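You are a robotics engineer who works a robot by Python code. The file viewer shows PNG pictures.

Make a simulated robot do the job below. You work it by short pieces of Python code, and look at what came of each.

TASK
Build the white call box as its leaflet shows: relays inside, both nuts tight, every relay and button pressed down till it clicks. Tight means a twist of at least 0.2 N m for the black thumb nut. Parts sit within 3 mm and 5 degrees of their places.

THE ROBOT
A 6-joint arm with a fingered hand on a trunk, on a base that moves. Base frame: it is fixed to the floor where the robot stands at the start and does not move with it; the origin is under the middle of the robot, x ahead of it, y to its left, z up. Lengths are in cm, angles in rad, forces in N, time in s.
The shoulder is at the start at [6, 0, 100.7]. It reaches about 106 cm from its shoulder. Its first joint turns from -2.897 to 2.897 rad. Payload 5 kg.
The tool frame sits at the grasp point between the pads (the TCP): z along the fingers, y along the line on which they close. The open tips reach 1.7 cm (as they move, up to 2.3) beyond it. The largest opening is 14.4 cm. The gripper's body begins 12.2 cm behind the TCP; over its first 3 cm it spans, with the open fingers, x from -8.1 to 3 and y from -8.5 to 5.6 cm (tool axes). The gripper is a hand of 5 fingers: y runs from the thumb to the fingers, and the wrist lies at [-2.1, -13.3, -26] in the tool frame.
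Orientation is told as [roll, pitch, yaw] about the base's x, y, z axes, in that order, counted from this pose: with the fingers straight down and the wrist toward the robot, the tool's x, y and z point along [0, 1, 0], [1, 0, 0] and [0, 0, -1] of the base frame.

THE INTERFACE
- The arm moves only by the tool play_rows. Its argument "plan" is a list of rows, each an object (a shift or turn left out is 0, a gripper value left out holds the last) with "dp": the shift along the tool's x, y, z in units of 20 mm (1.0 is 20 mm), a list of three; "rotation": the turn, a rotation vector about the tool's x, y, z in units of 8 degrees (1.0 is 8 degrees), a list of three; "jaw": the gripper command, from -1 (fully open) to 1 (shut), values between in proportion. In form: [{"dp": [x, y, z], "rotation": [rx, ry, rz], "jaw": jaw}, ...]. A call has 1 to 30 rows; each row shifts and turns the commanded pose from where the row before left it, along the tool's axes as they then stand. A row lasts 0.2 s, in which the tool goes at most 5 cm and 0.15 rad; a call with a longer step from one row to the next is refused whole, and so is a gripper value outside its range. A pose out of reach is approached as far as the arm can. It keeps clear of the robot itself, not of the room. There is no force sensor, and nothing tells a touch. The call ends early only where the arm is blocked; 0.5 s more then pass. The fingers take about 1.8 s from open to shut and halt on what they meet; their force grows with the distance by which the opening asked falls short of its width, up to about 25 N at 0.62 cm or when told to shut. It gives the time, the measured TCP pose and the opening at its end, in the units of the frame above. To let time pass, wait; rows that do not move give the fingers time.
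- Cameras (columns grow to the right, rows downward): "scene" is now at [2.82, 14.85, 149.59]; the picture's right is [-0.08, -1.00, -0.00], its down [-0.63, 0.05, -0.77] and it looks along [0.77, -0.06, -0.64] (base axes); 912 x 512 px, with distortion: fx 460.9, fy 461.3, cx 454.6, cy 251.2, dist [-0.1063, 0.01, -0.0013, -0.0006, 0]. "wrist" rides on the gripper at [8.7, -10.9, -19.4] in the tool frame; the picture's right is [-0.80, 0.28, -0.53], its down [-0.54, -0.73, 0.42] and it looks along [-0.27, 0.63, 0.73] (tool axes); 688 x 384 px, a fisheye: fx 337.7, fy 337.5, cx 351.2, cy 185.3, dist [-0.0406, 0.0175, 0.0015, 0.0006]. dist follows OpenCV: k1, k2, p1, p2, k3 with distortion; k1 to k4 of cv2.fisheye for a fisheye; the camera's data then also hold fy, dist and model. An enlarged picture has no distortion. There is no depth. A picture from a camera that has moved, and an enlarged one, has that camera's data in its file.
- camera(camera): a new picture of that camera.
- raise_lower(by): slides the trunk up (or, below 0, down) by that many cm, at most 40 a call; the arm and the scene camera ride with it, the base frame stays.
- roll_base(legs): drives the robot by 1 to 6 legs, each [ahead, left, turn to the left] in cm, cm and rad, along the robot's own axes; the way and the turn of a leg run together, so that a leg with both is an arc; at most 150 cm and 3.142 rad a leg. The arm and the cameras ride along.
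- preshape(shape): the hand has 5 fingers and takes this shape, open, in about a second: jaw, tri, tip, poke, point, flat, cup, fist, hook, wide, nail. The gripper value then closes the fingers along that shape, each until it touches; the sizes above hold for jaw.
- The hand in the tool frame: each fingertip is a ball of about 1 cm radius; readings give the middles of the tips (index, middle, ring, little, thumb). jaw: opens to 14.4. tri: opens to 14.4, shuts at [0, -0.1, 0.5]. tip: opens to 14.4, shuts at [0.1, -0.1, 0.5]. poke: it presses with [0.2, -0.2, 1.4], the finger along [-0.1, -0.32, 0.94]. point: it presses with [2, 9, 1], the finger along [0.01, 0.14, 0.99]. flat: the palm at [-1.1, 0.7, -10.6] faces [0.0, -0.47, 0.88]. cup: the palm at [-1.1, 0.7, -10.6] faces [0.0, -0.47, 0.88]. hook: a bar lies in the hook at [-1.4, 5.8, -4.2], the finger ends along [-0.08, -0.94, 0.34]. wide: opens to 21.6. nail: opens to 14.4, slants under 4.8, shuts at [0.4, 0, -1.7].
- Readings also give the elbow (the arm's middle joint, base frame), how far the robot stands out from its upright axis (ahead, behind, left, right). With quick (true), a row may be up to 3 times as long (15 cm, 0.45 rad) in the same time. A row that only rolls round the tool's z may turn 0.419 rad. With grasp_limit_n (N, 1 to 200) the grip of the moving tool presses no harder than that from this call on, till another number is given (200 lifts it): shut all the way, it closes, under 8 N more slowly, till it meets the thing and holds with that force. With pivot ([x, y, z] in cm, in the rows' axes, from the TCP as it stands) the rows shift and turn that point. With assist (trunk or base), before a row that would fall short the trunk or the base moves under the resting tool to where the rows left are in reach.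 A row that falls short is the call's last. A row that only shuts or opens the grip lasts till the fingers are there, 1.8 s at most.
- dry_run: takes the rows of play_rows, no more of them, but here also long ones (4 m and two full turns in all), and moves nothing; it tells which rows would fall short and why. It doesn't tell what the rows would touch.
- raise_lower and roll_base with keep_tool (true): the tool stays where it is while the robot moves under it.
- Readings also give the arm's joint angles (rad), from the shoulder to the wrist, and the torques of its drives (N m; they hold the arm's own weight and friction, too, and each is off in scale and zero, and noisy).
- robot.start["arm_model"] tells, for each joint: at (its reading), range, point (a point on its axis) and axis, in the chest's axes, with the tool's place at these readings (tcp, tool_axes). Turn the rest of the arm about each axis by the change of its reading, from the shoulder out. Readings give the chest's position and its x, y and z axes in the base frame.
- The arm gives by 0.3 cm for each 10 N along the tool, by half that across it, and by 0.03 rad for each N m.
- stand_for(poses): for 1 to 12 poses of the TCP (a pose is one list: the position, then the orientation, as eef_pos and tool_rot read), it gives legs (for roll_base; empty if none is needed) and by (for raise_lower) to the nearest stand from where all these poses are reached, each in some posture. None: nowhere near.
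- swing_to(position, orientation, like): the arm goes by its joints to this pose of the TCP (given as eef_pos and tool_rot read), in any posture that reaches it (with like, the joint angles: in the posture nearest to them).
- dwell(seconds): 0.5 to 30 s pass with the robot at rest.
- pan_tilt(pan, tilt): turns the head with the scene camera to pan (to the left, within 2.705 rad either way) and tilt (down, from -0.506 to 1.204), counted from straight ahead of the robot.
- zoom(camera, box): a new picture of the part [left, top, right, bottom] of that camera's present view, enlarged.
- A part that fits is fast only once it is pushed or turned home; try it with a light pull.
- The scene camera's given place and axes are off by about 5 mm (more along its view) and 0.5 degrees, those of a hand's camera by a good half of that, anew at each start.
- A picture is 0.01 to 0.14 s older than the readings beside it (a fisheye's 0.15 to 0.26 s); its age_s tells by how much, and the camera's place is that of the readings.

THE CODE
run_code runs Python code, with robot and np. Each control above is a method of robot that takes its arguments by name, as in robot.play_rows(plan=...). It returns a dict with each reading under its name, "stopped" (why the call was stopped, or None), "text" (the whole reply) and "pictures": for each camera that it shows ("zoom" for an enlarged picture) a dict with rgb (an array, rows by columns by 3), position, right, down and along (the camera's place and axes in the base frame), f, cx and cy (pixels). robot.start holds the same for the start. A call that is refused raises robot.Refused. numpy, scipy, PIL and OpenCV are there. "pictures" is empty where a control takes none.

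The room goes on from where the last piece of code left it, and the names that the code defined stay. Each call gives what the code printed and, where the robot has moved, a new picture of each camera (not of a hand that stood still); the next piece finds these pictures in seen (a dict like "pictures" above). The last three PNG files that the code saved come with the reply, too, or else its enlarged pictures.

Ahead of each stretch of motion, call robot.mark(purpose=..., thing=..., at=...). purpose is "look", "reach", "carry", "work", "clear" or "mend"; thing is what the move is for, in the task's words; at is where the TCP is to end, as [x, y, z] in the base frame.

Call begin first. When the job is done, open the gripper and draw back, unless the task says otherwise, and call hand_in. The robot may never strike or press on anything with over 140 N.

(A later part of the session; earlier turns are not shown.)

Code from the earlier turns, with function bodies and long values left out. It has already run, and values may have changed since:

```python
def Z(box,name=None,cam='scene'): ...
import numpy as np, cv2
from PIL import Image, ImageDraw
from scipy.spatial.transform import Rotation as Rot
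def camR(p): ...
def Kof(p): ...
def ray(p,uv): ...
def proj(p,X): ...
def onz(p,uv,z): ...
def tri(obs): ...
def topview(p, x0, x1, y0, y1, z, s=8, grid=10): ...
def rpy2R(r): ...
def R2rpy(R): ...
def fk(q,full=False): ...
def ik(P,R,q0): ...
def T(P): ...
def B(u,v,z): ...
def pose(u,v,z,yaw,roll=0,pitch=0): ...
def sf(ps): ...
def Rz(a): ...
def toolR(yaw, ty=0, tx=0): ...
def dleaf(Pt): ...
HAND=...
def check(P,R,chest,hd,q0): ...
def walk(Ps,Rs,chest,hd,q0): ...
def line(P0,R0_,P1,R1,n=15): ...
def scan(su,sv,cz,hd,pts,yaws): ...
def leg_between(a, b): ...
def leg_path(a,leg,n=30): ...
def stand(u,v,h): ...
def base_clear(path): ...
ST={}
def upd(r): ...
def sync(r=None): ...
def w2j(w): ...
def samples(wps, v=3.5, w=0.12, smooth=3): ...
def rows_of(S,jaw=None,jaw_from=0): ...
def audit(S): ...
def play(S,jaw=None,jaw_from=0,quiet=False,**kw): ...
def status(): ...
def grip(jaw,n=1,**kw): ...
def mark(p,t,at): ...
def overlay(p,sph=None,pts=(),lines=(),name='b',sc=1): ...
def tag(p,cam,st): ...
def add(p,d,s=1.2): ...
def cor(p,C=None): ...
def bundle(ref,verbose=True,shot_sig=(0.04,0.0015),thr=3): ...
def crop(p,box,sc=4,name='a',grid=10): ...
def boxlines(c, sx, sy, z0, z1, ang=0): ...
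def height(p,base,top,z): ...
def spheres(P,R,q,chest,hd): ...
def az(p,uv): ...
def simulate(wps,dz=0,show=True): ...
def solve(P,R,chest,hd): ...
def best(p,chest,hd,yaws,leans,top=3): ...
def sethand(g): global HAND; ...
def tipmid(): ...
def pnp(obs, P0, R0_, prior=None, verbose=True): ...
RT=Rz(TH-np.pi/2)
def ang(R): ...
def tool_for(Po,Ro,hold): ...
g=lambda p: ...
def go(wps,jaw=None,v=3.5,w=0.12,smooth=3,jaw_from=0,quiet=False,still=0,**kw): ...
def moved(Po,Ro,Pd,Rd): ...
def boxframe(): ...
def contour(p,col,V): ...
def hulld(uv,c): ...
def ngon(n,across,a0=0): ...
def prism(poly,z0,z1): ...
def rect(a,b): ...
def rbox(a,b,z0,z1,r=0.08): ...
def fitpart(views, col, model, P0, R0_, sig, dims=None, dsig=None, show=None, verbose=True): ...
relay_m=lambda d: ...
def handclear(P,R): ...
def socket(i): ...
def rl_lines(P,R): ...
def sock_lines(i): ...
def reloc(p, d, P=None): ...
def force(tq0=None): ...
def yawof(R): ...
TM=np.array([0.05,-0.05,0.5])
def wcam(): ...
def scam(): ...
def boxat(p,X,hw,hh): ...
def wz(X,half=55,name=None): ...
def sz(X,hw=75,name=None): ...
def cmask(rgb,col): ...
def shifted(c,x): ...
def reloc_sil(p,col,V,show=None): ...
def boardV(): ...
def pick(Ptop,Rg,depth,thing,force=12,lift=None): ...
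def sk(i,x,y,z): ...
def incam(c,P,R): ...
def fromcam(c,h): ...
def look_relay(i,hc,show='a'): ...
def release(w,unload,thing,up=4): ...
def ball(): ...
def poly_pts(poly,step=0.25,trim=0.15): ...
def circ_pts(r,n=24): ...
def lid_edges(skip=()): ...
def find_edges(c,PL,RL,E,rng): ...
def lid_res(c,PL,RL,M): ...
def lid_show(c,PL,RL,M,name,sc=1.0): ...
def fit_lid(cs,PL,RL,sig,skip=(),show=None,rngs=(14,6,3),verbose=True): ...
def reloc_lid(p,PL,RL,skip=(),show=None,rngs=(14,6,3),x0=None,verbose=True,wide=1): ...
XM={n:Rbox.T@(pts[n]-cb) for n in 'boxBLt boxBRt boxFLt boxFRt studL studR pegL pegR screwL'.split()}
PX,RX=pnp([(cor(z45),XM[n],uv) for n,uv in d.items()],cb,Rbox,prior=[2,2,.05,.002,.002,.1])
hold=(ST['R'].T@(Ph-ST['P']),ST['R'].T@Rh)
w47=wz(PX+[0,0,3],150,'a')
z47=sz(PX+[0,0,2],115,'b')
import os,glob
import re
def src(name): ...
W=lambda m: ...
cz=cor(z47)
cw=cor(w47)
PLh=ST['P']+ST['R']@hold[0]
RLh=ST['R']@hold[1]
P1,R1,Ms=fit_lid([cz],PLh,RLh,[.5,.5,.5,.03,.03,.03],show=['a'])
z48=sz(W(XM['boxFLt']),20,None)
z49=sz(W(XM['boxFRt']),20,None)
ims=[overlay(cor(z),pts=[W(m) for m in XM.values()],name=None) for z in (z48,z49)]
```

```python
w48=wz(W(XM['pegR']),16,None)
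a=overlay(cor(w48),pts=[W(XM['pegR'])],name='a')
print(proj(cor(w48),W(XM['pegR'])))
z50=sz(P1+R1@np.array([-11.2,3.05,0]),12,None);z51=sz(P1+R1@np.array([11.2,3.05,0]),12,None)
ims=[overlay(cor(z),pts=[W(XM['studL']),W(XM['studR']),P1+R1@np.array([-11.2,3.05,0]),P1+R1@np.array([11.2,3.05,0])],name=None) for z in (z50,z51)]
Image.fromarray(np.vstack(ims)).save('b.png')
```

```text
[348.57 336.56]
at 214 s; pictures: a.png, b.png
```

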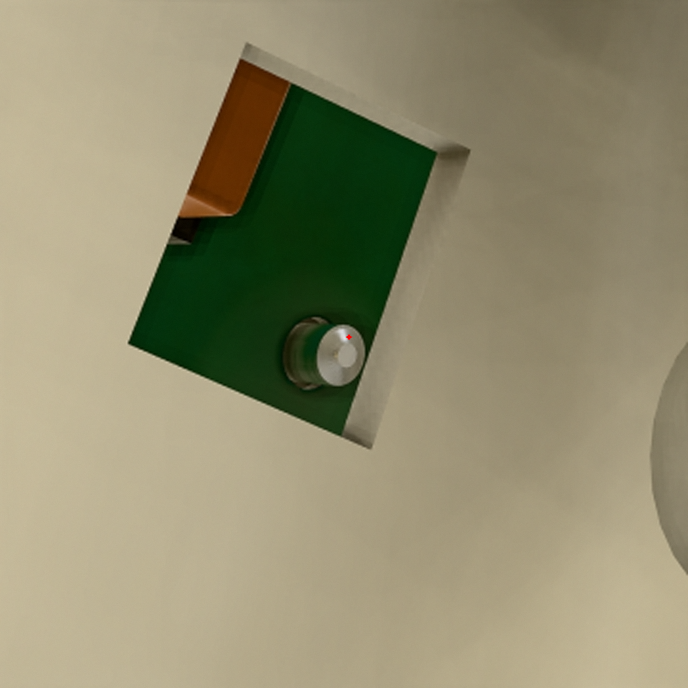

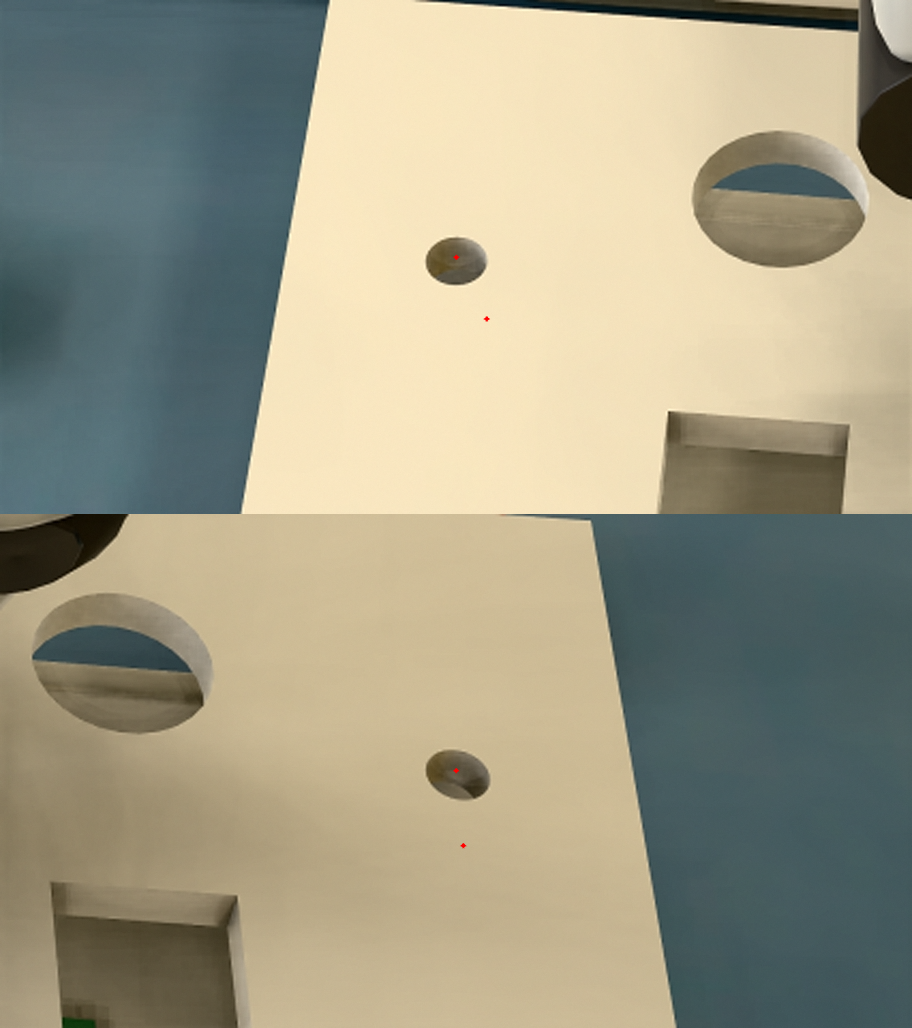

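```python
Po=B(51.80,14.15,85.89);Ro=RT@Rot.from_euler('xyz',np.radians([-0.28,-0.1,0.7])).as_matrix()
print(ang(Ro),ang(RX))
Rd=RX
Pa,Ra=moved(Po,Ro,PX+[0,0,85.45-PX[2]],Rd)
Pb=Pa+[0,0,-1.05]
mark('carry','lid',Pa+[0,0,83.07-85.45])
go([(Pa,Ra,0.3),(Pb,Ra,0.4)],still=2)
z52=sz(PX+[0,0,1.5],80,'a')
```

```text
[-0.28 -0.1   0.7 ] [-0.13  0.06  0.31]
t 215.4 T [51.93 14.29 86.29] err [-0.12  0.2  -0.07] rot [-5. -7. -5.] gap 0.65 q [ 0.18 -0.11  0.    2.16  0.27  1.48 -2.37] tq [0.02, -14.17, -0.28, -13.6, 2.74, 1.67, -0.11]
at 215 s; pictures: scene, wrist, a.png
```

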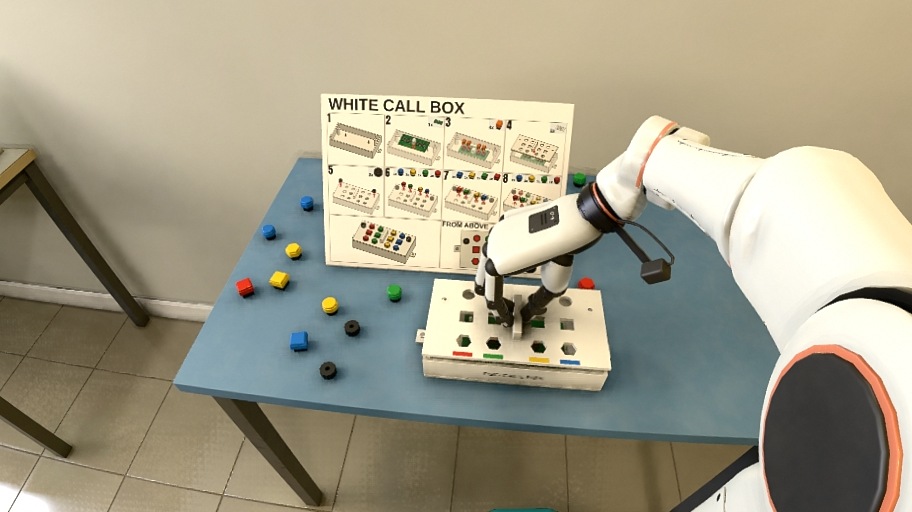

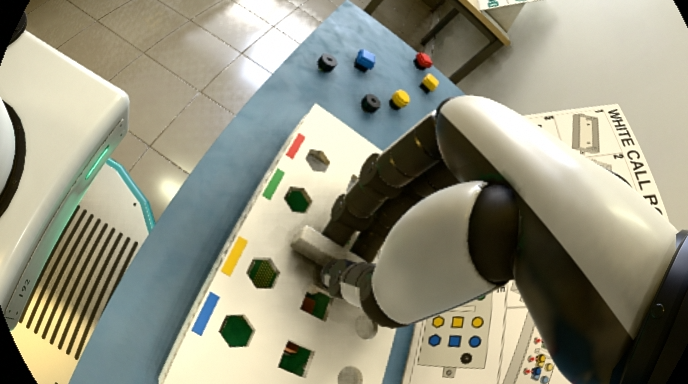

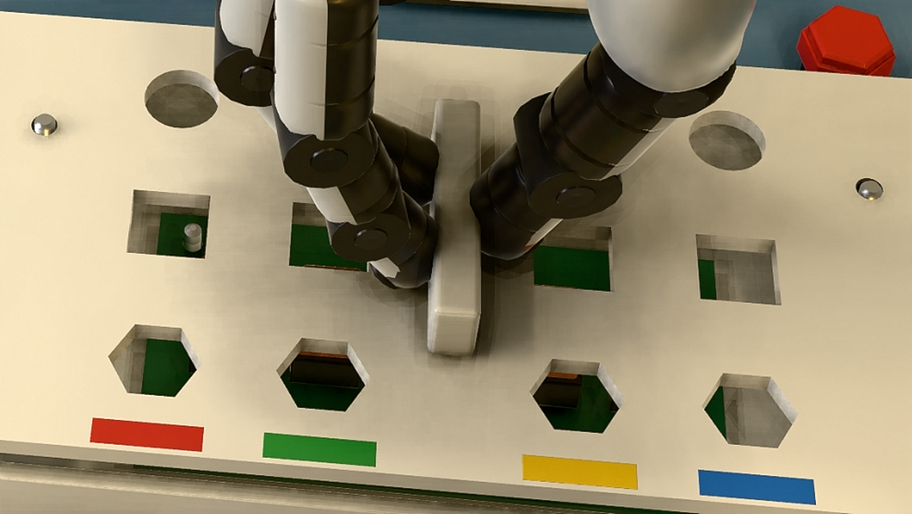

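```python
go([(ST['cP']+[0,0,-1.5],None,0.5)],still=2)
z53=sz(PX+[0,0,0.5],100,'a')
P1,R1,Ms=fit_lid([cor(z53)],PX+[0,0,.5],RX,[.3,.3,.3,.02,.02,.02])
```

```text
t 216.9 T [51.95 14.39 85.12] err [-0.02  0.22  0.26] rot [-4. -6. -6.] gap 0.66 q [ 0.18 -0.1   0.    2.18  0.28  1.45 -2.38] tq [-0.59, -10.7, -0.19, -10.83, 1.71, 0.56, -0.23]
lid [51.99 14.23 83.2 ] [0.03 0.08 0.34] [(270, 334, 0.17)]
at 217 s; pictures: scene, wrist, a.png
```

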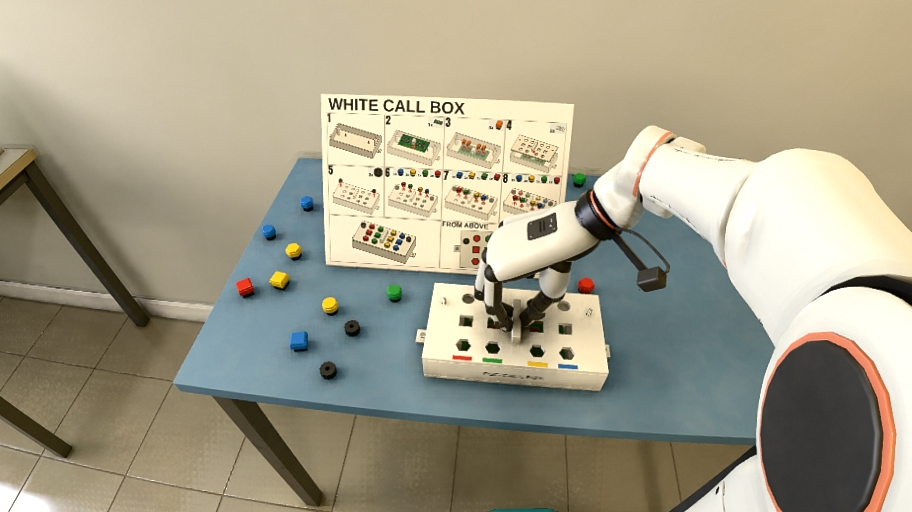

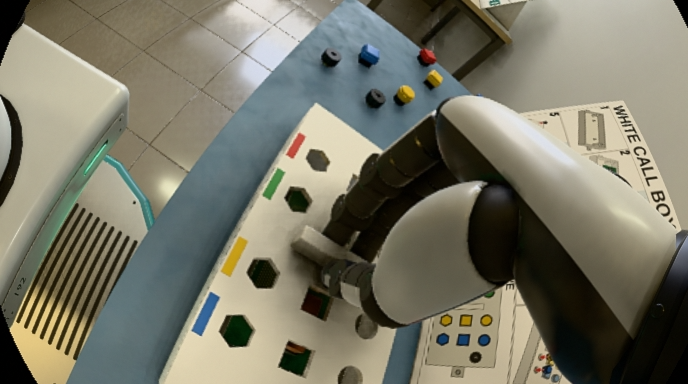

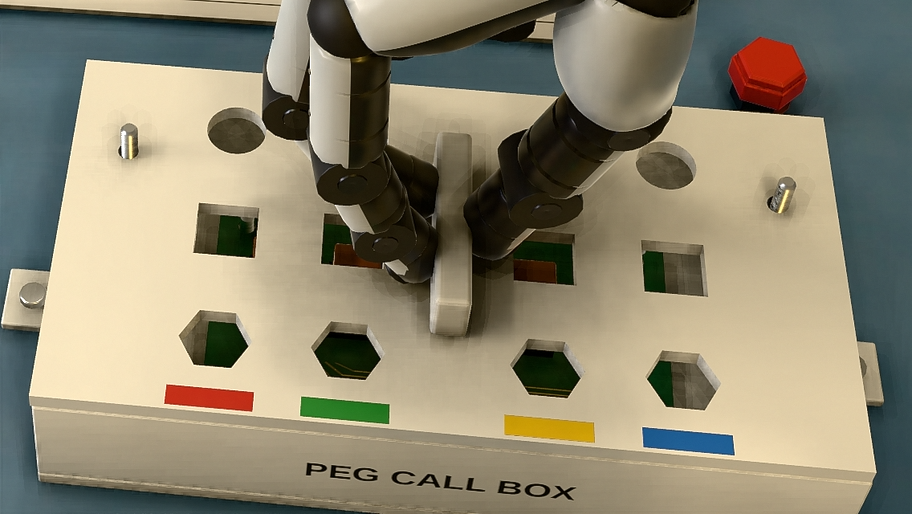

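```python
zs=[sz(W(XM['boxFLt']),14),sz(W(XM['boxFRt']),14),sz(W(XM['studL'])-[0,0,.7],10),sz(W(XM['studR'])-[0,0,.7],10)]
im=np.vstack([np.hstack([zs[0]['rgb'][:512],zs[1]['rgb'][:512]]),np.hstack([zs[2]['rgb'][:512],zs[3]['rgb'][:512]])]);Image.fromarray(cv2.resize(im,None,fx=.7,fy=.7,interpolation=cv2.INTER_AREA)).save('a.png')
N1=B(26.0,13.6,79.7);N2=B(24.8,5.7,79.7)
zn=[sz(N1,22),sz(N2,22)];wn=[wz(N1,16),wz(N2,16)]
ims=[overlay(cor(p),pts=[N1,N2],name=None) for p in zn+wn]
Image.fromarray(np.vstack([np.hstack([ims[0][:500,206:706],ims[1][:500,206:706]]),np.hstack([ims[2][94:594,94:594],ims[3][94:594,94:594]])])).save('b.png')
Z((322,160,392,220),'c')
```

```text
at 217 s; pictures: a.png, b.png, c.png
```

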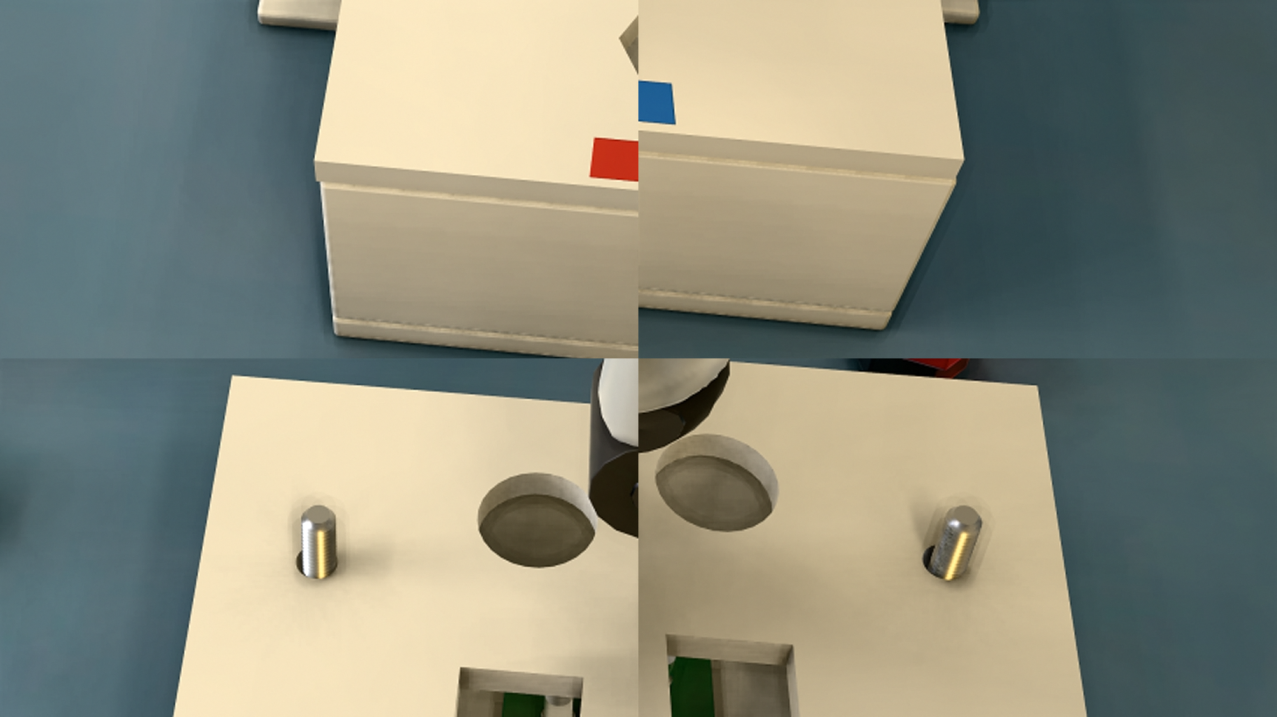

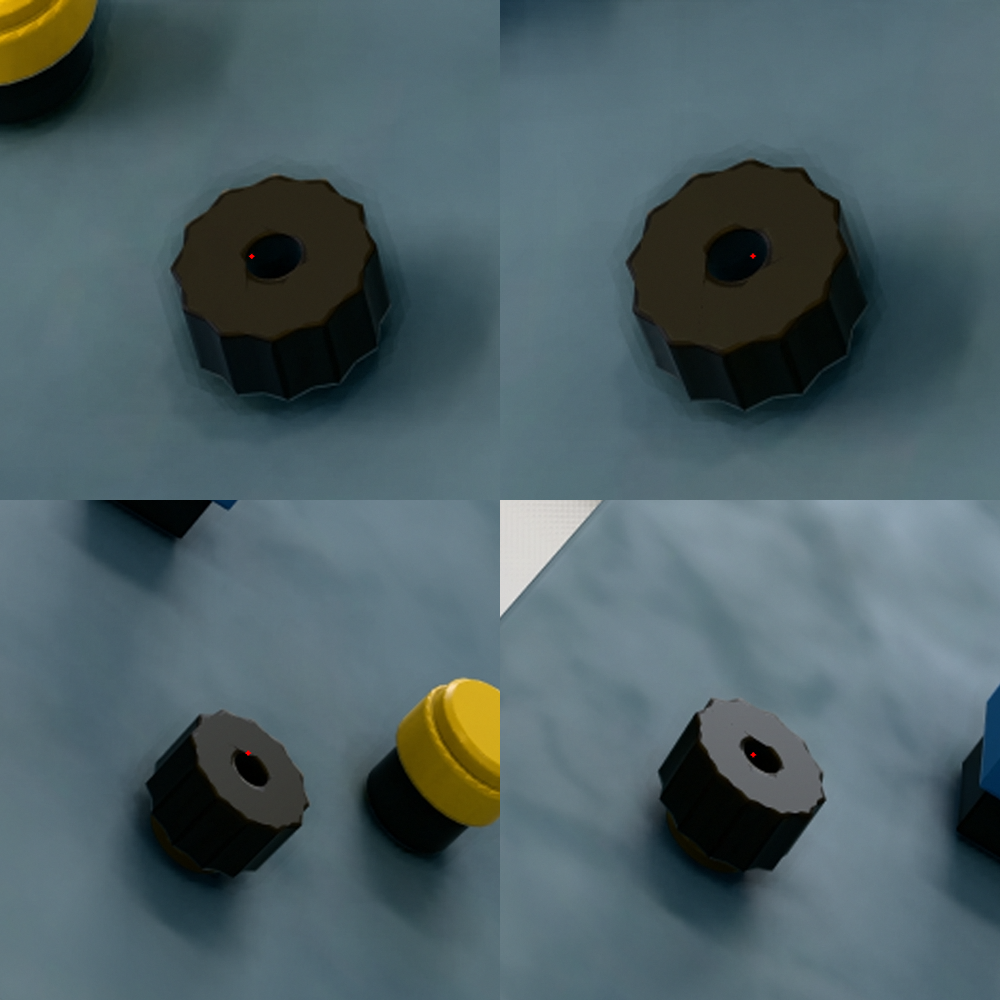

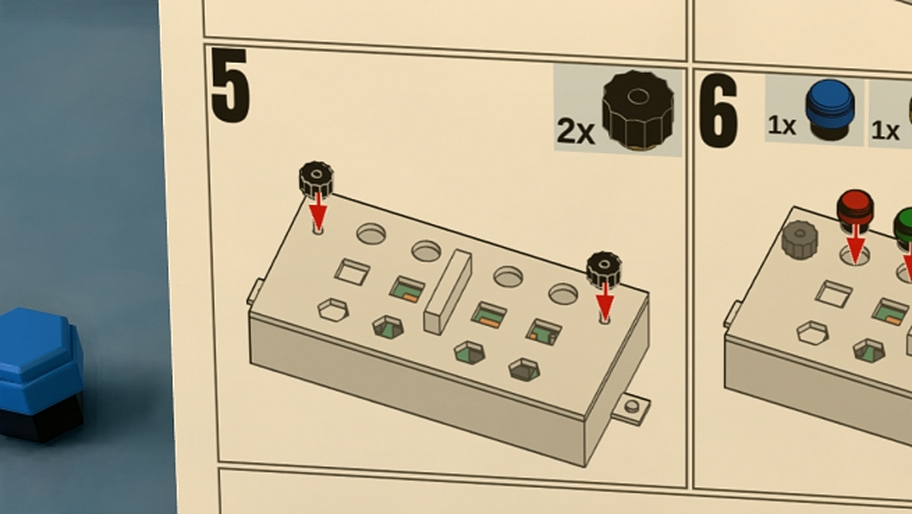

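```python
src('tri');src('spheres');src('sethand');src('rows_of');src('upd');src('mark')
n1=tri([(cor(zn[0]),(273+206,256)),(cor(wn[0]),(251+94,268+94))]);n2=tri([(cor(zn[1]),(736-500+206,255)),(cor(wn[1]),(761-500+94,255+94))])
print(n1,n2)
```

```text
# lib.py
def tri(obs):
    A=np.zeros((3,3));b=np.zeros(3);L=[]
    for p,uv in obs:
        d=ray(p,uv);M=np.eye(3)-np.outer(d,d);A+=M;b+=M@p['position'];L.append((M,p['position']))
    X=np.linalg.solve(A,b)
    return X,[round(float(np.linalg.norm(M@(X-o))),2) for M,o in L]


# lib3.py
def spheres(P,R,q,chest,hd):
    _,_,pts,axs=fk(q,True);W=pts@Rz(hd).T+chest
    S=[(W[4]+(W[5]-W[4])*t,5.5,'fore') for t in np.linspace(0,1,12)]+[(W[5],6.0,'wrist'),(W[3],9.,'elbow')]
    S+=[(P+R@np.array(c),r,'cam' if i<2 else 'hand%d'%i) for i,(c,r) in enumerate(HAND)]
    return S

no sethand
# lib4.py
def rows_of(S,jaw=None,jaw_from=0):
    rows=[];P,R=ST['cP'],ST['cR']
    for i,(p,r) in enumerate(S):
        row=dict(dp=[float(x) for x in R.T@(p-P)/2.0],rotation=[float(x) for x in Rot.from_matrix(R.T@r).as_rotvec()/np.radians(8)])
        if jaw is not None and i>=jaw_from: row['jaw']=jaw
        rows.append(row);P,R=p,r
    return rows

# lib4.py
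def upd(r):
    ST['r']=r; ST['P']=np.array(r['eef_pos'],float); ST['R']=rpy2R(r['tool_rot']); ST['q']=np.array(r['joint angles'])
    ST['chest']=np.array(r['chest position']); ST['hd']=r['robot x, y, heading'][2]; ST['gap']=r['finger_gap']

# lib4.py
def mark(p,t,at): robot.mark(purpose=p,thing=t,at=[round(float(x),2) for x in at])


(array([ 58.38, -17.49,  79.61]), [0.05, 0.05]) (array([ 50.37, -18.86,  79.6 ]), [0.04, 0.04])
at 217 s; pictures: none, as the robot has not moved
```

```python
print(HAND)
N1=n1[0];N2=n2[0];print(T(N1),T(N2))
print(ST['r']['fingertips'])
print(np.degrees(yawof(ST['R'])) if abs(yawof(ST['R']))<7 else yawof(ST['R']))
print(robot.start['text'][:200])
print(ST['r'].keys())
```

```text
[((8.9, -11.3, -19.9), 1.7), ((4.5, -10.5, -20.5), 1.3), ((-2.1, -7.6, -18.4), 3.6), ((-2.1, -10.3, -22), 4.2), ((0.2, -2.5, -14), 3.0), ((-5, -2.5, -14), 3.0), ((1.3, 3.8, -9.7), 2.0), ((-2.5, 3.8, -9.7), 2.0), ((-6.2, 2.8, -10.5), 2.0), ((0.5, -5, -11), 2.4), ((0, -5.465, -6), 1.7), ((0, -3.54, -2.5), 1.3), ((0, -2.55, 0.3), 1.1), ((0.1, 2.55, 0.6), 1.0), ((0.4, 3.4400000000000004, -1.7), 1.1), ((0.9, 5.22, -4.6), 1.2), ((-1.5, 4.2, -5.2), 1.3), ((-3.9, 3.8, -5.6), 1.3), ((-6.3, 3, -6.8), 1.3), ((-1.5, 1, -3.8), 1.2), ((-3.8, 0.5, -4.8), 1.2), ((-5.8, 0, -6), 1.2)]
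[26.21 13.74 79.61] [24.55  5.78 79.6 ]
[[1.19, 1.08, 0.44], [-1.35, 1.06, 0.54], [-3.59, -0.55, -9.19], [-5.24, -0.8, -10.03], [-0.02, -1.32, 0.29]]
-89.64487157162266
t: 0.0
eef_pos: [38.49, -33.41, 95.93]
tool_rot: [-0.001, 0.0, -0.001]
finger_gap: 14.37
shape: jaw
fingertips: [[0.93, 8.06, 0.53], [-1.61, 8.18, 0.58], [-3.94, 8.24, 0.02], [-6.07, 7.88, -2.63], [0.
dict_keys(['stopped', 'text', 't', 'eef_pos', 'tool_rot', 'finger_gap', 'shape', 'fingertips', 'joint angles', 'joint torques', 'elbow', "joints allow a turn about the tool's z of", 'trunk travel left (down, up)', 'robot x, y, heading', 'stands out', 'chest position', 'chest axes', 'head pan, tilt', 'pictures'])
at 217 s; pictures: none, as the robot has not moved
```

```python
def hyaw(R):
    y=RT.T@R[:,1];return np.degrees(np.arctan2(-y[0],y[1]))
print(hyaw(ST['R']))
Rg=toolR(np.radians(95))
release(3.2,0.15,'lid',up=6)
go([(ST['cP']+[0,0,5.5],None,2.5)],quiet=True)
r=robot.preshape(shape='tip');upd(r)
mark('reach','black thumb nut',N1+[0,0,-0.5]-Rg@TM)
sethand(4.2)
Ph=N1+[0,0,2.6]-Rg@TM
S=samples([(B(33,13.9,89.5),Rg),(Ph+[0,0,2.0],Rg,3.0),(Ph,Rg,1.5)]);print(audit(S))
play(S+[S[-1]]*2,w2j(4.2))
wa=wz(N1,45,None);za=sz(N1+[0,0,1],40,None)
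overlay(cor(wa),pts=[N1],name='a');overlay(cor(za),pts=[N1],name='b');print(ST['r']['fingertips'])
```

```text
90.35512842837736
grip gap 3.28 tips [1.24, 2.51, 0.52] [0.11, -2.02, 0.22] None
{'e': np.float64(0.0), 'm': np.float64(0.47), 'q5': np.float64(1.02), 'dq': np.float64(0.09), 'leaf': (np.float64(11.1), 'hand21'), 'wall': (np.float64(40.5), 'hand8'), 'q': array([-0.45,  0.11,  0.  ,  2.01,  0.51,  1.02, -1.87]), 'n': 12}
t 224.5 T [25.96 13.89 82.57] err [ 0.03  0.22 -0.14] rot [-7. -2. -6.] gap 4.07 q [-0.45  0.12  0.    2.    0.51  1.02 -1.85] tq [0.51, -19.67, -0.31, -12.89, 1.86, 0.65, -0.08]
[[-0.02, 2.97, 0.56], [-1.18, -0.46, -6.68], [-3.47, -0.99, -7.89], [-5.07, -1.22, -8.75], [-0.01, -3.16, 0.38]]
at 224 s; pictures: scene, wrist, a.png, b.png
```

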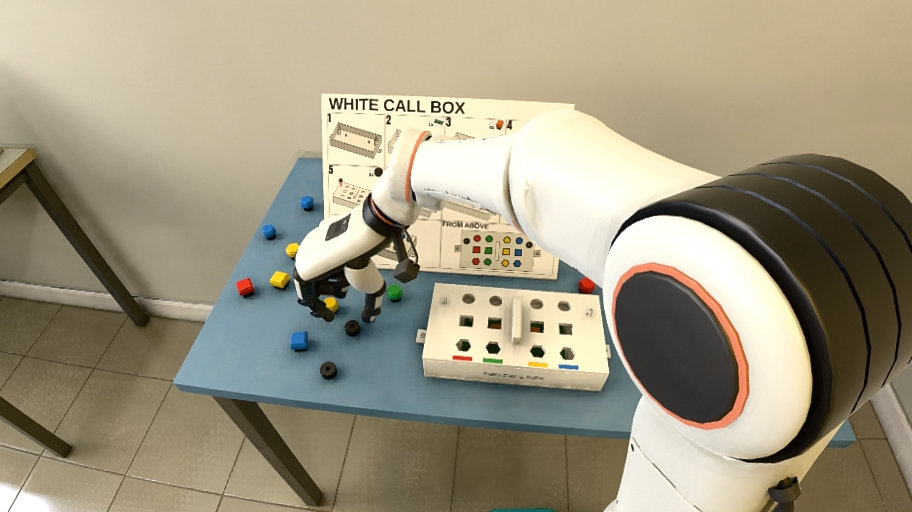

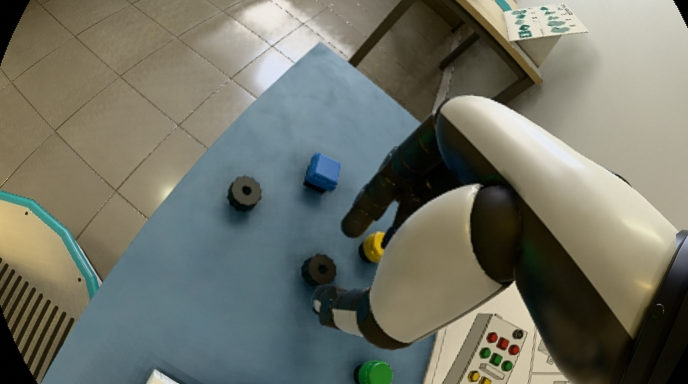

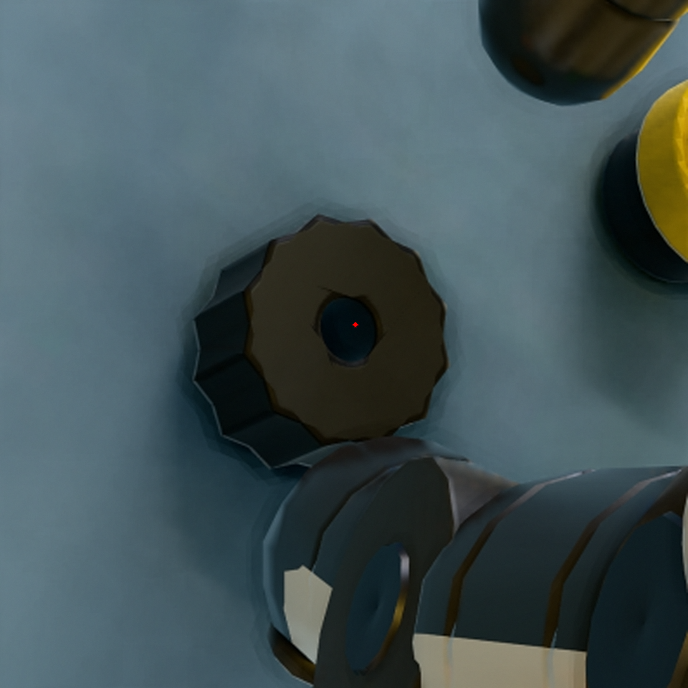

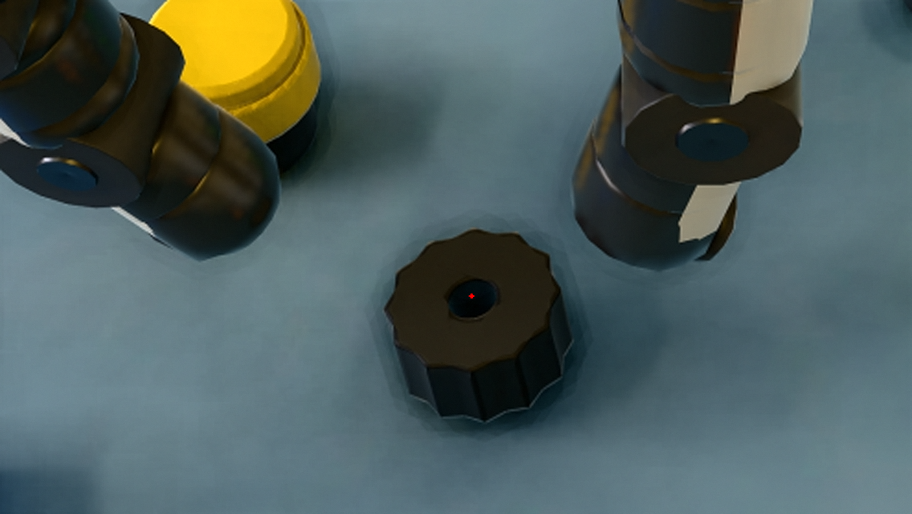

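```python
Nw=onz(cor(wa),(348,329),79.61);print(T(Nw))
hn=pick(Nw,Rg,0.47,'black thumb nut',force=14)
print(hn,ST['r']['fingertips'])
wb=wz(Nw,45,'a');zb=sz(Nw+[0,0,1],40,'b')
```

```text
[26.3  13.69 79.61]
grip gap 2.41 tips [-0.01, 2.22, 0.52] [-0.06, -2.32, 0.38] None
t 226.7 T [26.14 13.73 79.88] err [-0.05  0.09  0.24] rot [0. 0. 3.] gap 2.41 q [-0.44  0.15  0.    2.04  0.57  0.97 -1.92] tq [0.4, -16.77, -0.22, -10.42, 0.84, 0.37, -0.13]
[ 0.05 -0.16  0.27] [[-0.01, 2.22, 0.52], [-1.18, -0.46, -6.68], [-3.47, -0.99, -7.89], [-5.07, -1.22, -8.75], [-0.06, -2.32, 0.38]]
at 227 s; pictures: scene, wrist, a.png, b.png
```

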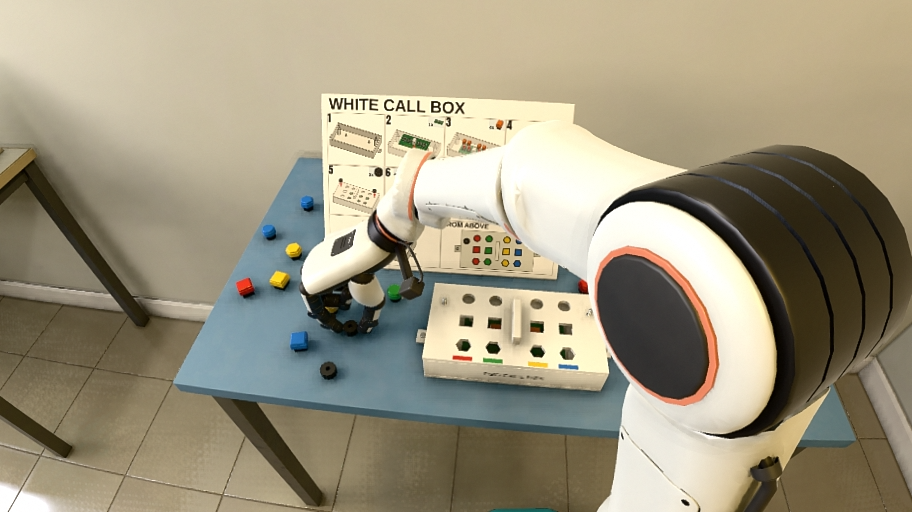

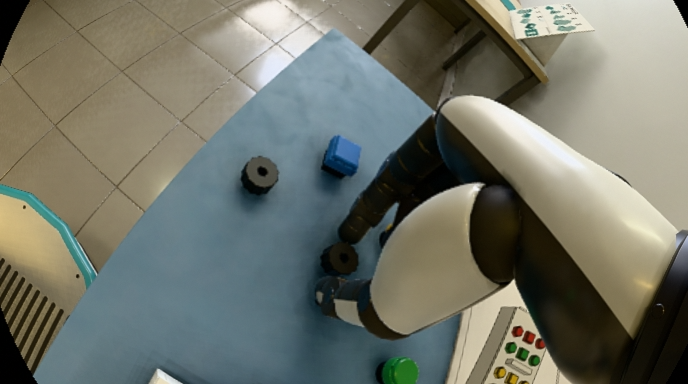

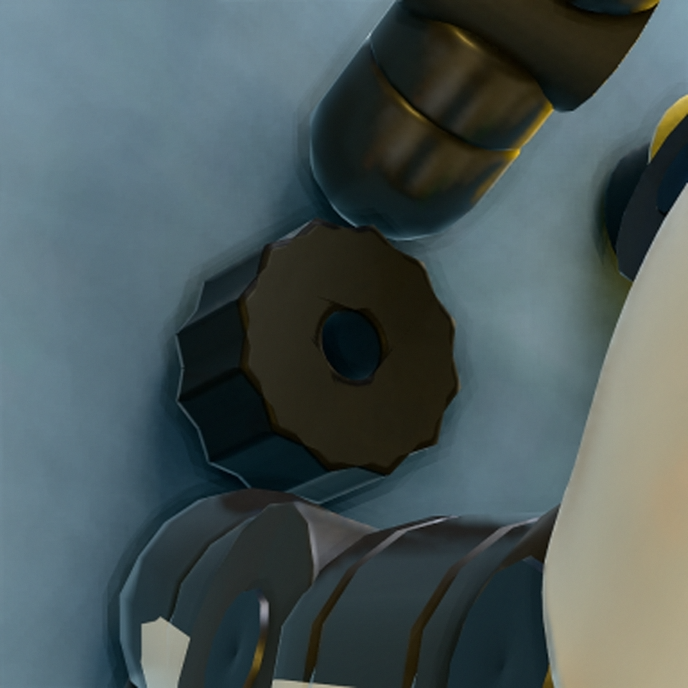

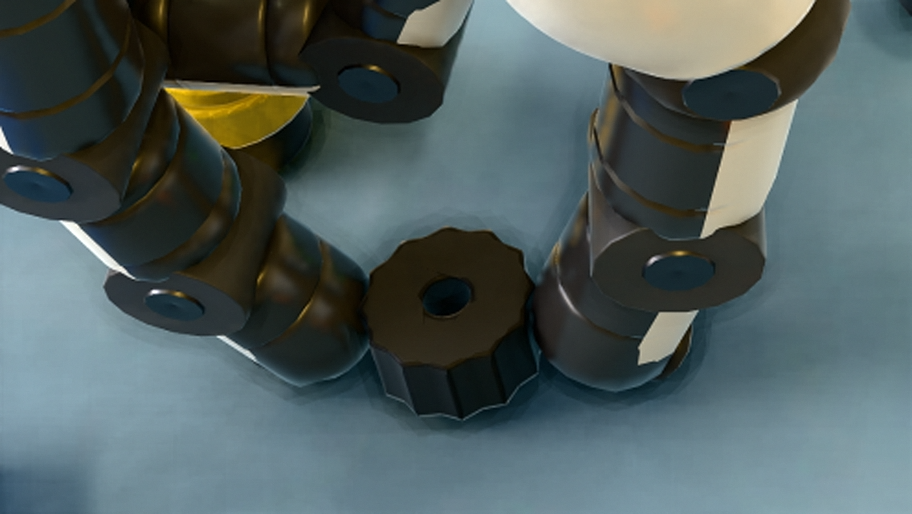

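```python
cwb,czb=cor(wb),cor(zb)
top=tri([(cwb,(352,346)),(czb,(448,297))]);print('nut top',T(top[0]),top[1])
ix=tri([(cwb,(388,160)),(czb,(305,322))]);print('index',T(ix[0]),ix[1])
ft=ST['r']['fingertips']
print('read',T(ST['P']+ST['R']@np.array(ft[0])),T(ST['P']+ST['R']@np.array(ft[4])))
sph=[(ST['P']+ST['R']@np.array(ft[i]),1.0,'') for i in (0,4)]
overlay(cwb,sph=sph,name='a');overlay(czb,sph=sph,name='b')
```

```text
nut top [25.63 14.36 78.42] [0.08, 0.08]
index [23.59 13.83 78.34] [0.01, 0.01]
read [23.93 13.54 79.36] [28.45 13.99 79.5 ]
at 227 s; pictures: a.png, b.png
```

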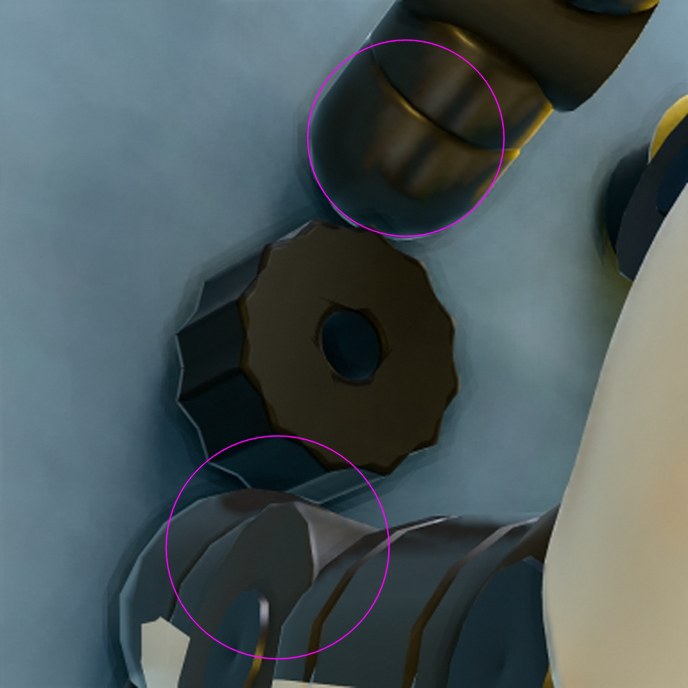

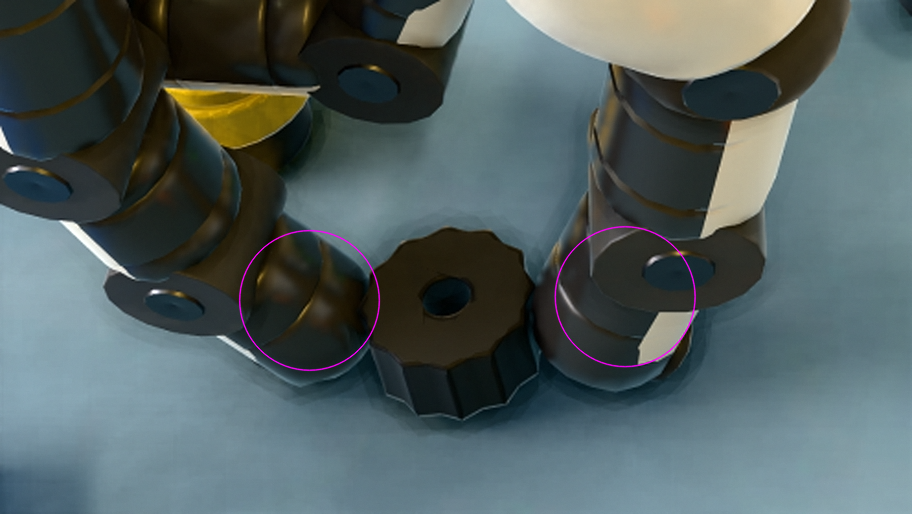

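```python
for k in ('studL','studR'):
    Pq=W(XM[k])+[0,0,1.0];q=solve(Pq,toolR(0),ST['chest'],ST['hd'])
    print(k,T(Pq))
    for sgn in (1,-1):
        qq=q.copy()
        for yaw in range(0,sgn*220,sgn*10):
            c=check(Pq,toolR(np.radians(yaw)),ST['chest'],ST['hd'],qq);qq=c['q']
            if abs(yaw)>=80 or yaw%40==0: print('  ',yaw,c['e'],c['m'],c['leaf'],qq)
            if c['m']<0.02: break
```

```text
studL [40.83 17.17 85.57]
   0 0.0 0.23 (np.float64(8.8), 'hand13') [-0.56 -0.29  0.    2.34 -0.84  0.76  0.89]
   40 0.0 0.23 (np.float64(9.5), 'hand13') [-0.27 -0.29  0.    2.34  0.27  0.59 -0.79]
   80 0.0 0.43 (np.float64(9.2), 'hand18') [-0.11 -0.07  0.    2.14  0.45  1.12 -1.91]
   90 0.0 0.49 (np.float64(9.5), 'hand18') [-0.11 -0.01  0.    2.07  0.39  1.26 -2.09]
   100 0.0 0.57 (np.float64(9.7), 'hand21') [-0.11  0.06  0.    2.    0.32  1.39 -2.25]
   110 0.0 0.59 (np.float64(10.0), 'hand21') [-0.12  0.12  0.    1.93  0.23  1.52 -2.41]
   120 0.0 0.43 (np.float64(10.2), 'hand12') [-0.14  0.17  0.    1.86  0.14  1.64 -2.57]
   130 0.0 0.28 (np.float64(9.8), 'hand12') [-0.16  0.23  0.    1.79  0.04  1.76 -2.72]
   140 0.0 0.12 (np.float64(9.5), 'hand12') [-0.19  0.28  0.    1.72 -0.07  1.87 -2.88]
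   150 0.0 -0.04 (np.float64(9.2), 'hand12') [-0.22  0.32  0.    1.66 -0.19  1.98 -3.04]
   0 0.0 0.23 (np.float64(8.8), 'hand13') [-0.56 -0.29  0.    2.34 -0.84  0.76  0.89]
   -40 0.0 0.43 (np.float64(9.4), 'hand13') [-0.72 -0.07  0.    2.14 -1.1   1.35  1.46]
   -80 0.0 0.71 (np.float64(10.9), 'hand13') [-0.69  0.18  0.    1.86 -1.1   1.85  1.73]
   -90 0.0 0.78 (np.float64(11.4), 'hand13') [-0.67  0.23  0.    1.79 -1.09  1.96  1.79]
   -100 0.0 0.81 (np.float64(11.1), 'hand12') [-0.64  0.28  0.    1.72 -1.07  2.06  1.85]
   -110 0.0 0.72 (np.float64(10.6), 'hand12') [-0.61  0.32  0.    1.66 -1.05  2.15  1.92]
   -120 0.0 0.64 (np.float64(9.8), 'cam') [-0.57  0.36  0.    1.61 -1.02  2.22  1.99]
   -130 0.0 0.58 (np.float64(9.1), 'cam') [-0.54  0.39  0.    1.57 -0.98  2.28  2.08]
   -140 0.0 0.54 (np.float64(8.9), 'cam') [-0.5   0.41  0.    1.54 -0.92  2.32  2.18]
   -150 0.0 0.52 (np.float64(9.0), 'cam') [-0.46  0.42  0.    1.52 -0.85  2.34  2.3 ]
   -160 0.0 0.53 (np.float64(9.0), 'hand12') [-0.42  0.42  0.    1.52 -0.76  2.33  2.43]
   -170 0.0 0.42 (np.float64(8.9), 'hand12') [-0.37  0.42  0.    1.52 -0.66  2.3   2.58]
   -180 0.0 0.26 (np.float64(8.9), 'hand12') [-0.33  0.41  0.    1.54 -0.54  2.24  2.75]
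   -190 0.0 0.09 (np.float64(8.9), 'hand12') [-0.3   0.39  0.    1.57 -0.42  2.17  2.91]
   -200 0.0 -0.08 (np.float64(9.0), 'hand12') [-0.26  0.36  0.    1.61 -0.3   2.08  3.08]
studR [63.27 17.3  85.55]
   0 0.0 0.07 (np.float64(9.2), 'hand13') [ 0.21 -0.49  0.    2.49 -0.    0.58 -0.37]
   40 0.0 0.23 (np.float64(9.5), 'hand13') [ 0.45 -0.29  0.    2.34  0.47  1.03 -1.76]
   80 0.0 0.48 (np.float64(9.2), 'hand18') [ 0.45 -0.02  0.    2.08  0.22  1.53 -2.46]
   90 0.0 0.39 (np.float64(9.4), 'hand18') [ 0.43  0.04  0.    2.02  0.13  1.64 -2.61]
   100 0.0 0.24 (np.float64(9.9), 'hand21') [ 0.4   0.09  0.    1.96  0.03  1.74 -2.76]
   110 0.0 0.09 (np.float64(9.9), 'hand21') [ 0.37  0.14  0.    1.9  -0.07  1.84 -2.91]
   120 0.0 -0.06 (np.float64(10.2), 'hand21') [ 0.33  0.18  0.    1.85 -0.18  1.94 -3.06]
   0 0.0 0.07 (np.float64(9.2), 'hand13') [ 0.21 -0.49  0.    2.49 -0.    0.58 -0.37]
   -40 0.0 0.13 (np.float64(10.6), 'hand13') [-0.13 -0.41  0.    2.44 -0.96  0.96  1.08]
   -80 0.0 0.34 (np.float64(11.9), 'hand12') [-0.24 -0.15  0.    2.22 -1.11  1.51  1.56]
   -90 0.0 0.41 (np.float64(11.4), 'hand12') [-0.23 -0.09  0.    2.16 -1.11  1.62  1.64]
   -100 0.0 0.48 (np.float64(11.0), 'hand12') [-0.22 -0.02  0.    2.09 -1.1   1.73  1.71]
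   -110 0.0 0.54 (np.float64(10.5), 'hand12') [-0.2   0.03  0.    2.02 -1.08  1.83  1.78]
   -120 0.0 0.6 (np.float64(9.6), 'cam') [-0.17  0.09  0.    1.96 -1.06  1.92  1.84]
   -130 0.0 0.66 (np.float64(9.0), 'cam') [-0.14  0.14  0.    1.91 -1.04  2.01  1.91]
   -140 0.0 0.71 (np.float64(9.2), 'cam') [-0.1   0.18  0.    1.85 -1.    2.08  1.98]
   -150 0.0 0.72 (np.float64(9.3), 'hand12') [-0.06  0.21  0.    1.81 -0.97  2.15  2.06]
   -160 0.0 0.67 (np.float64(9.2), 'hand12') [-0.02  0.24  0.    1.77 -0.92  2.19  2.15]
   -170 0.0 0.64 (np.float64(9.2), 'hand12') [ 0.02  0.26  0.    1.75 -0.86  2.22  2.25]
   -180 0.0 0.63 (np.float64(9.3), 'hand12') [ 0.07  0.27  0.    1.73 -0.78  2.24  2.36]
   -190 0.0 0.51 (np.float64(9.5), 'hand12') [ 0.11  0.28  0.    1.72 -0.7   2.23  2.49]
   -200 0.0 0.38 (np.float64(9.9), 'hand12') [ 0.16  0.27  0.    1.73 -0.6   2.2   2.63]
   -210 0.0 0.23 (np.float64(10.2), 'hand12') [ 0.2   0.26  0.    1.75 -0.5   2.16  2.77]
at 227 s; pictures: none, as the robot has not moved
```

```python
zl=sz(PX+[0,0,0.5],100,None)
PL,RL,Ms=fit_lid([cor(zl)],PX+[0,0,.5],RX,[.3,.3,.02,.002,.002,.02])
xs=reloc_lid(zl,PL,RL,show='a')
zs=[sz(W(XM['studL'])-[0,0,.7],9),sz(W(XM['studR'])-[0,0,.7],9)]
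ims=[]
for z,k in zip(zs,('studL','studR')):
    X=W(XM[k]);L=[[X+[0.3*np.cos(a),0.3*np.sin(a),dz] for a in np.linspace(0,2*np.pi,25)] for dz in (-0.2,PL[2]-X[2])]
    ims.append(overlay(shifted(cor(z),xs),pts=[X],lines=L,name=None)[:512,200:712])
Image.fromarray(np.hstack(ims)).save('b.png')
```

```text
lid [51.97 14.2  83.21] [-0.01  0.07  0.34] [(362, 408, 0.15)]
reloc_lid scene [-0.01 -0.02  0.01] [-0.2  0.1 -0. ] inl 361 / 408 med 0.14
at 227 s; pictures: a.png, b.png
```

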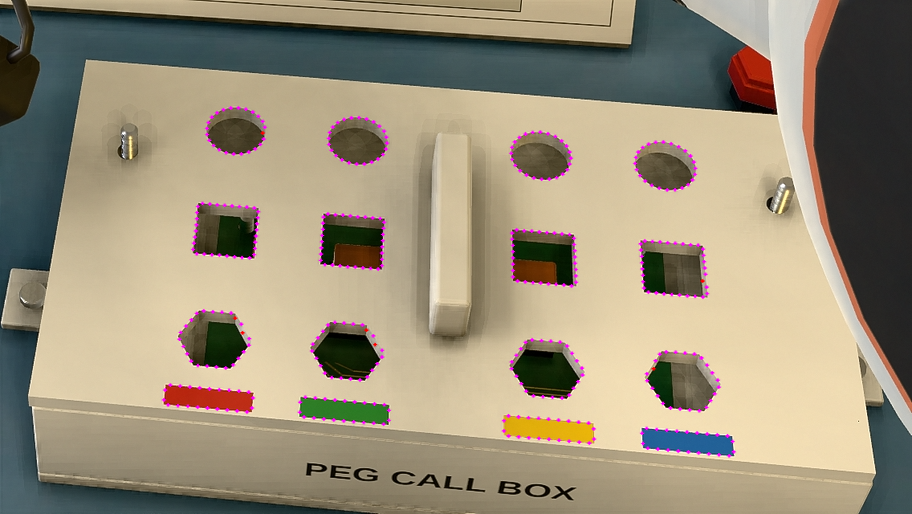

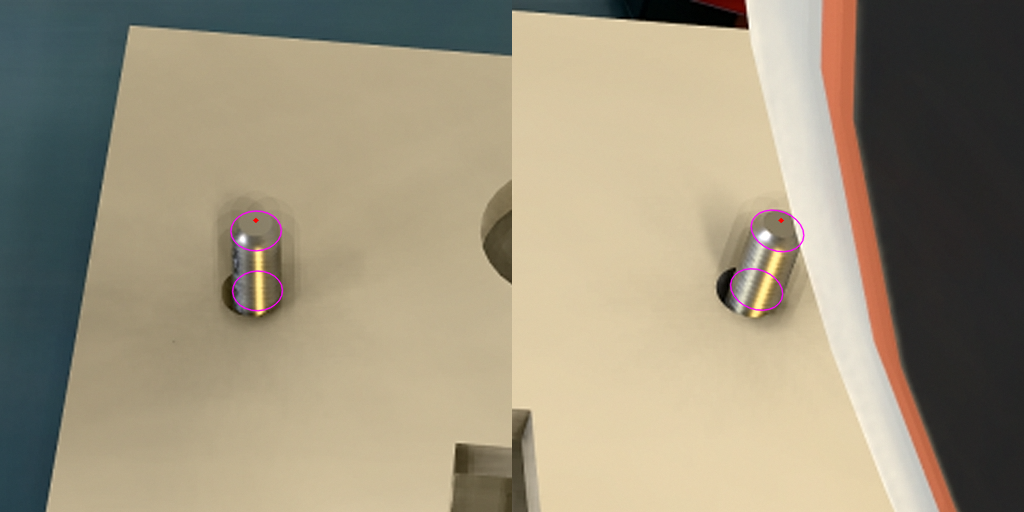

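```python
for z,uv in zip(zs,[(456,224),(465,225)]):
    X=onz(shifted(cor(z),xs),uv,PL[2]+1.4);print(RL.T@(X-PL))
SL=PL+RL@np.array([-11.14,3.0,1.4]);SR=PL+RL@np.array([11.26,3.0,1.4])
print(T(SL),T(SR))
Rn=toolR(np.radians(90));NH=1.66
hn0=np.array([0.0,-0.08,0.27])
Pt=SR+[0,0,NH+0.9]-Rn@hn0
mark('carry','black thumb nut',Pt-[0,0,1.4])
P0=ST['cP']
S=samples([(P0+[0,0,2.5],None,1.3),(B(30,14.5,87.0),None),(B(35,15.5,88.6),None),(B(58,17.2,88.6),Rn),(Pt,Rn,2.0)]);print(audit(S))
play(S+[S[-1]]*2)
wa=wz(SR+[0,0,1.5],55,'a');za=sz(SR+[0,0,1.2],28,'b');wl=wz(PL+RL@np.array([5,0,0]),150,None)
```

```text
[-11.1    2.94   1.39]
[11.25  2.91  1.41]
[40.81 17.14 84.63] [63.21 17.27 84.6 ]
{'e': np.float64(0.0), 'm': np.float64(0.4), 'q5': np.float64(0.97), 'dq': np.float64(0.08), 'leaf': (np.float64(9.8), 'hand21'), 'wall': (np.float64(37.5), 'hand8'), 'q': array([ 0.42,  0.02,  0.  ,  2.  ,  0.1 ,  1.69, -2.6 ]), 'n': 17}
t 230.7 T [63.32 17.24 87.03] err [ 0.05 -0.18 -0.4 ] rot [2. 2. 3.] gap 2.19 q [ 0.43  0.03  0.    1.99  0.1   1.69 -2.61] tq [-0.21, -16.29, -0.19, -12.18, 1.87, 1.89, -0.03]
at 231 s; pictures: scene, wrist, a.png, b.png
```

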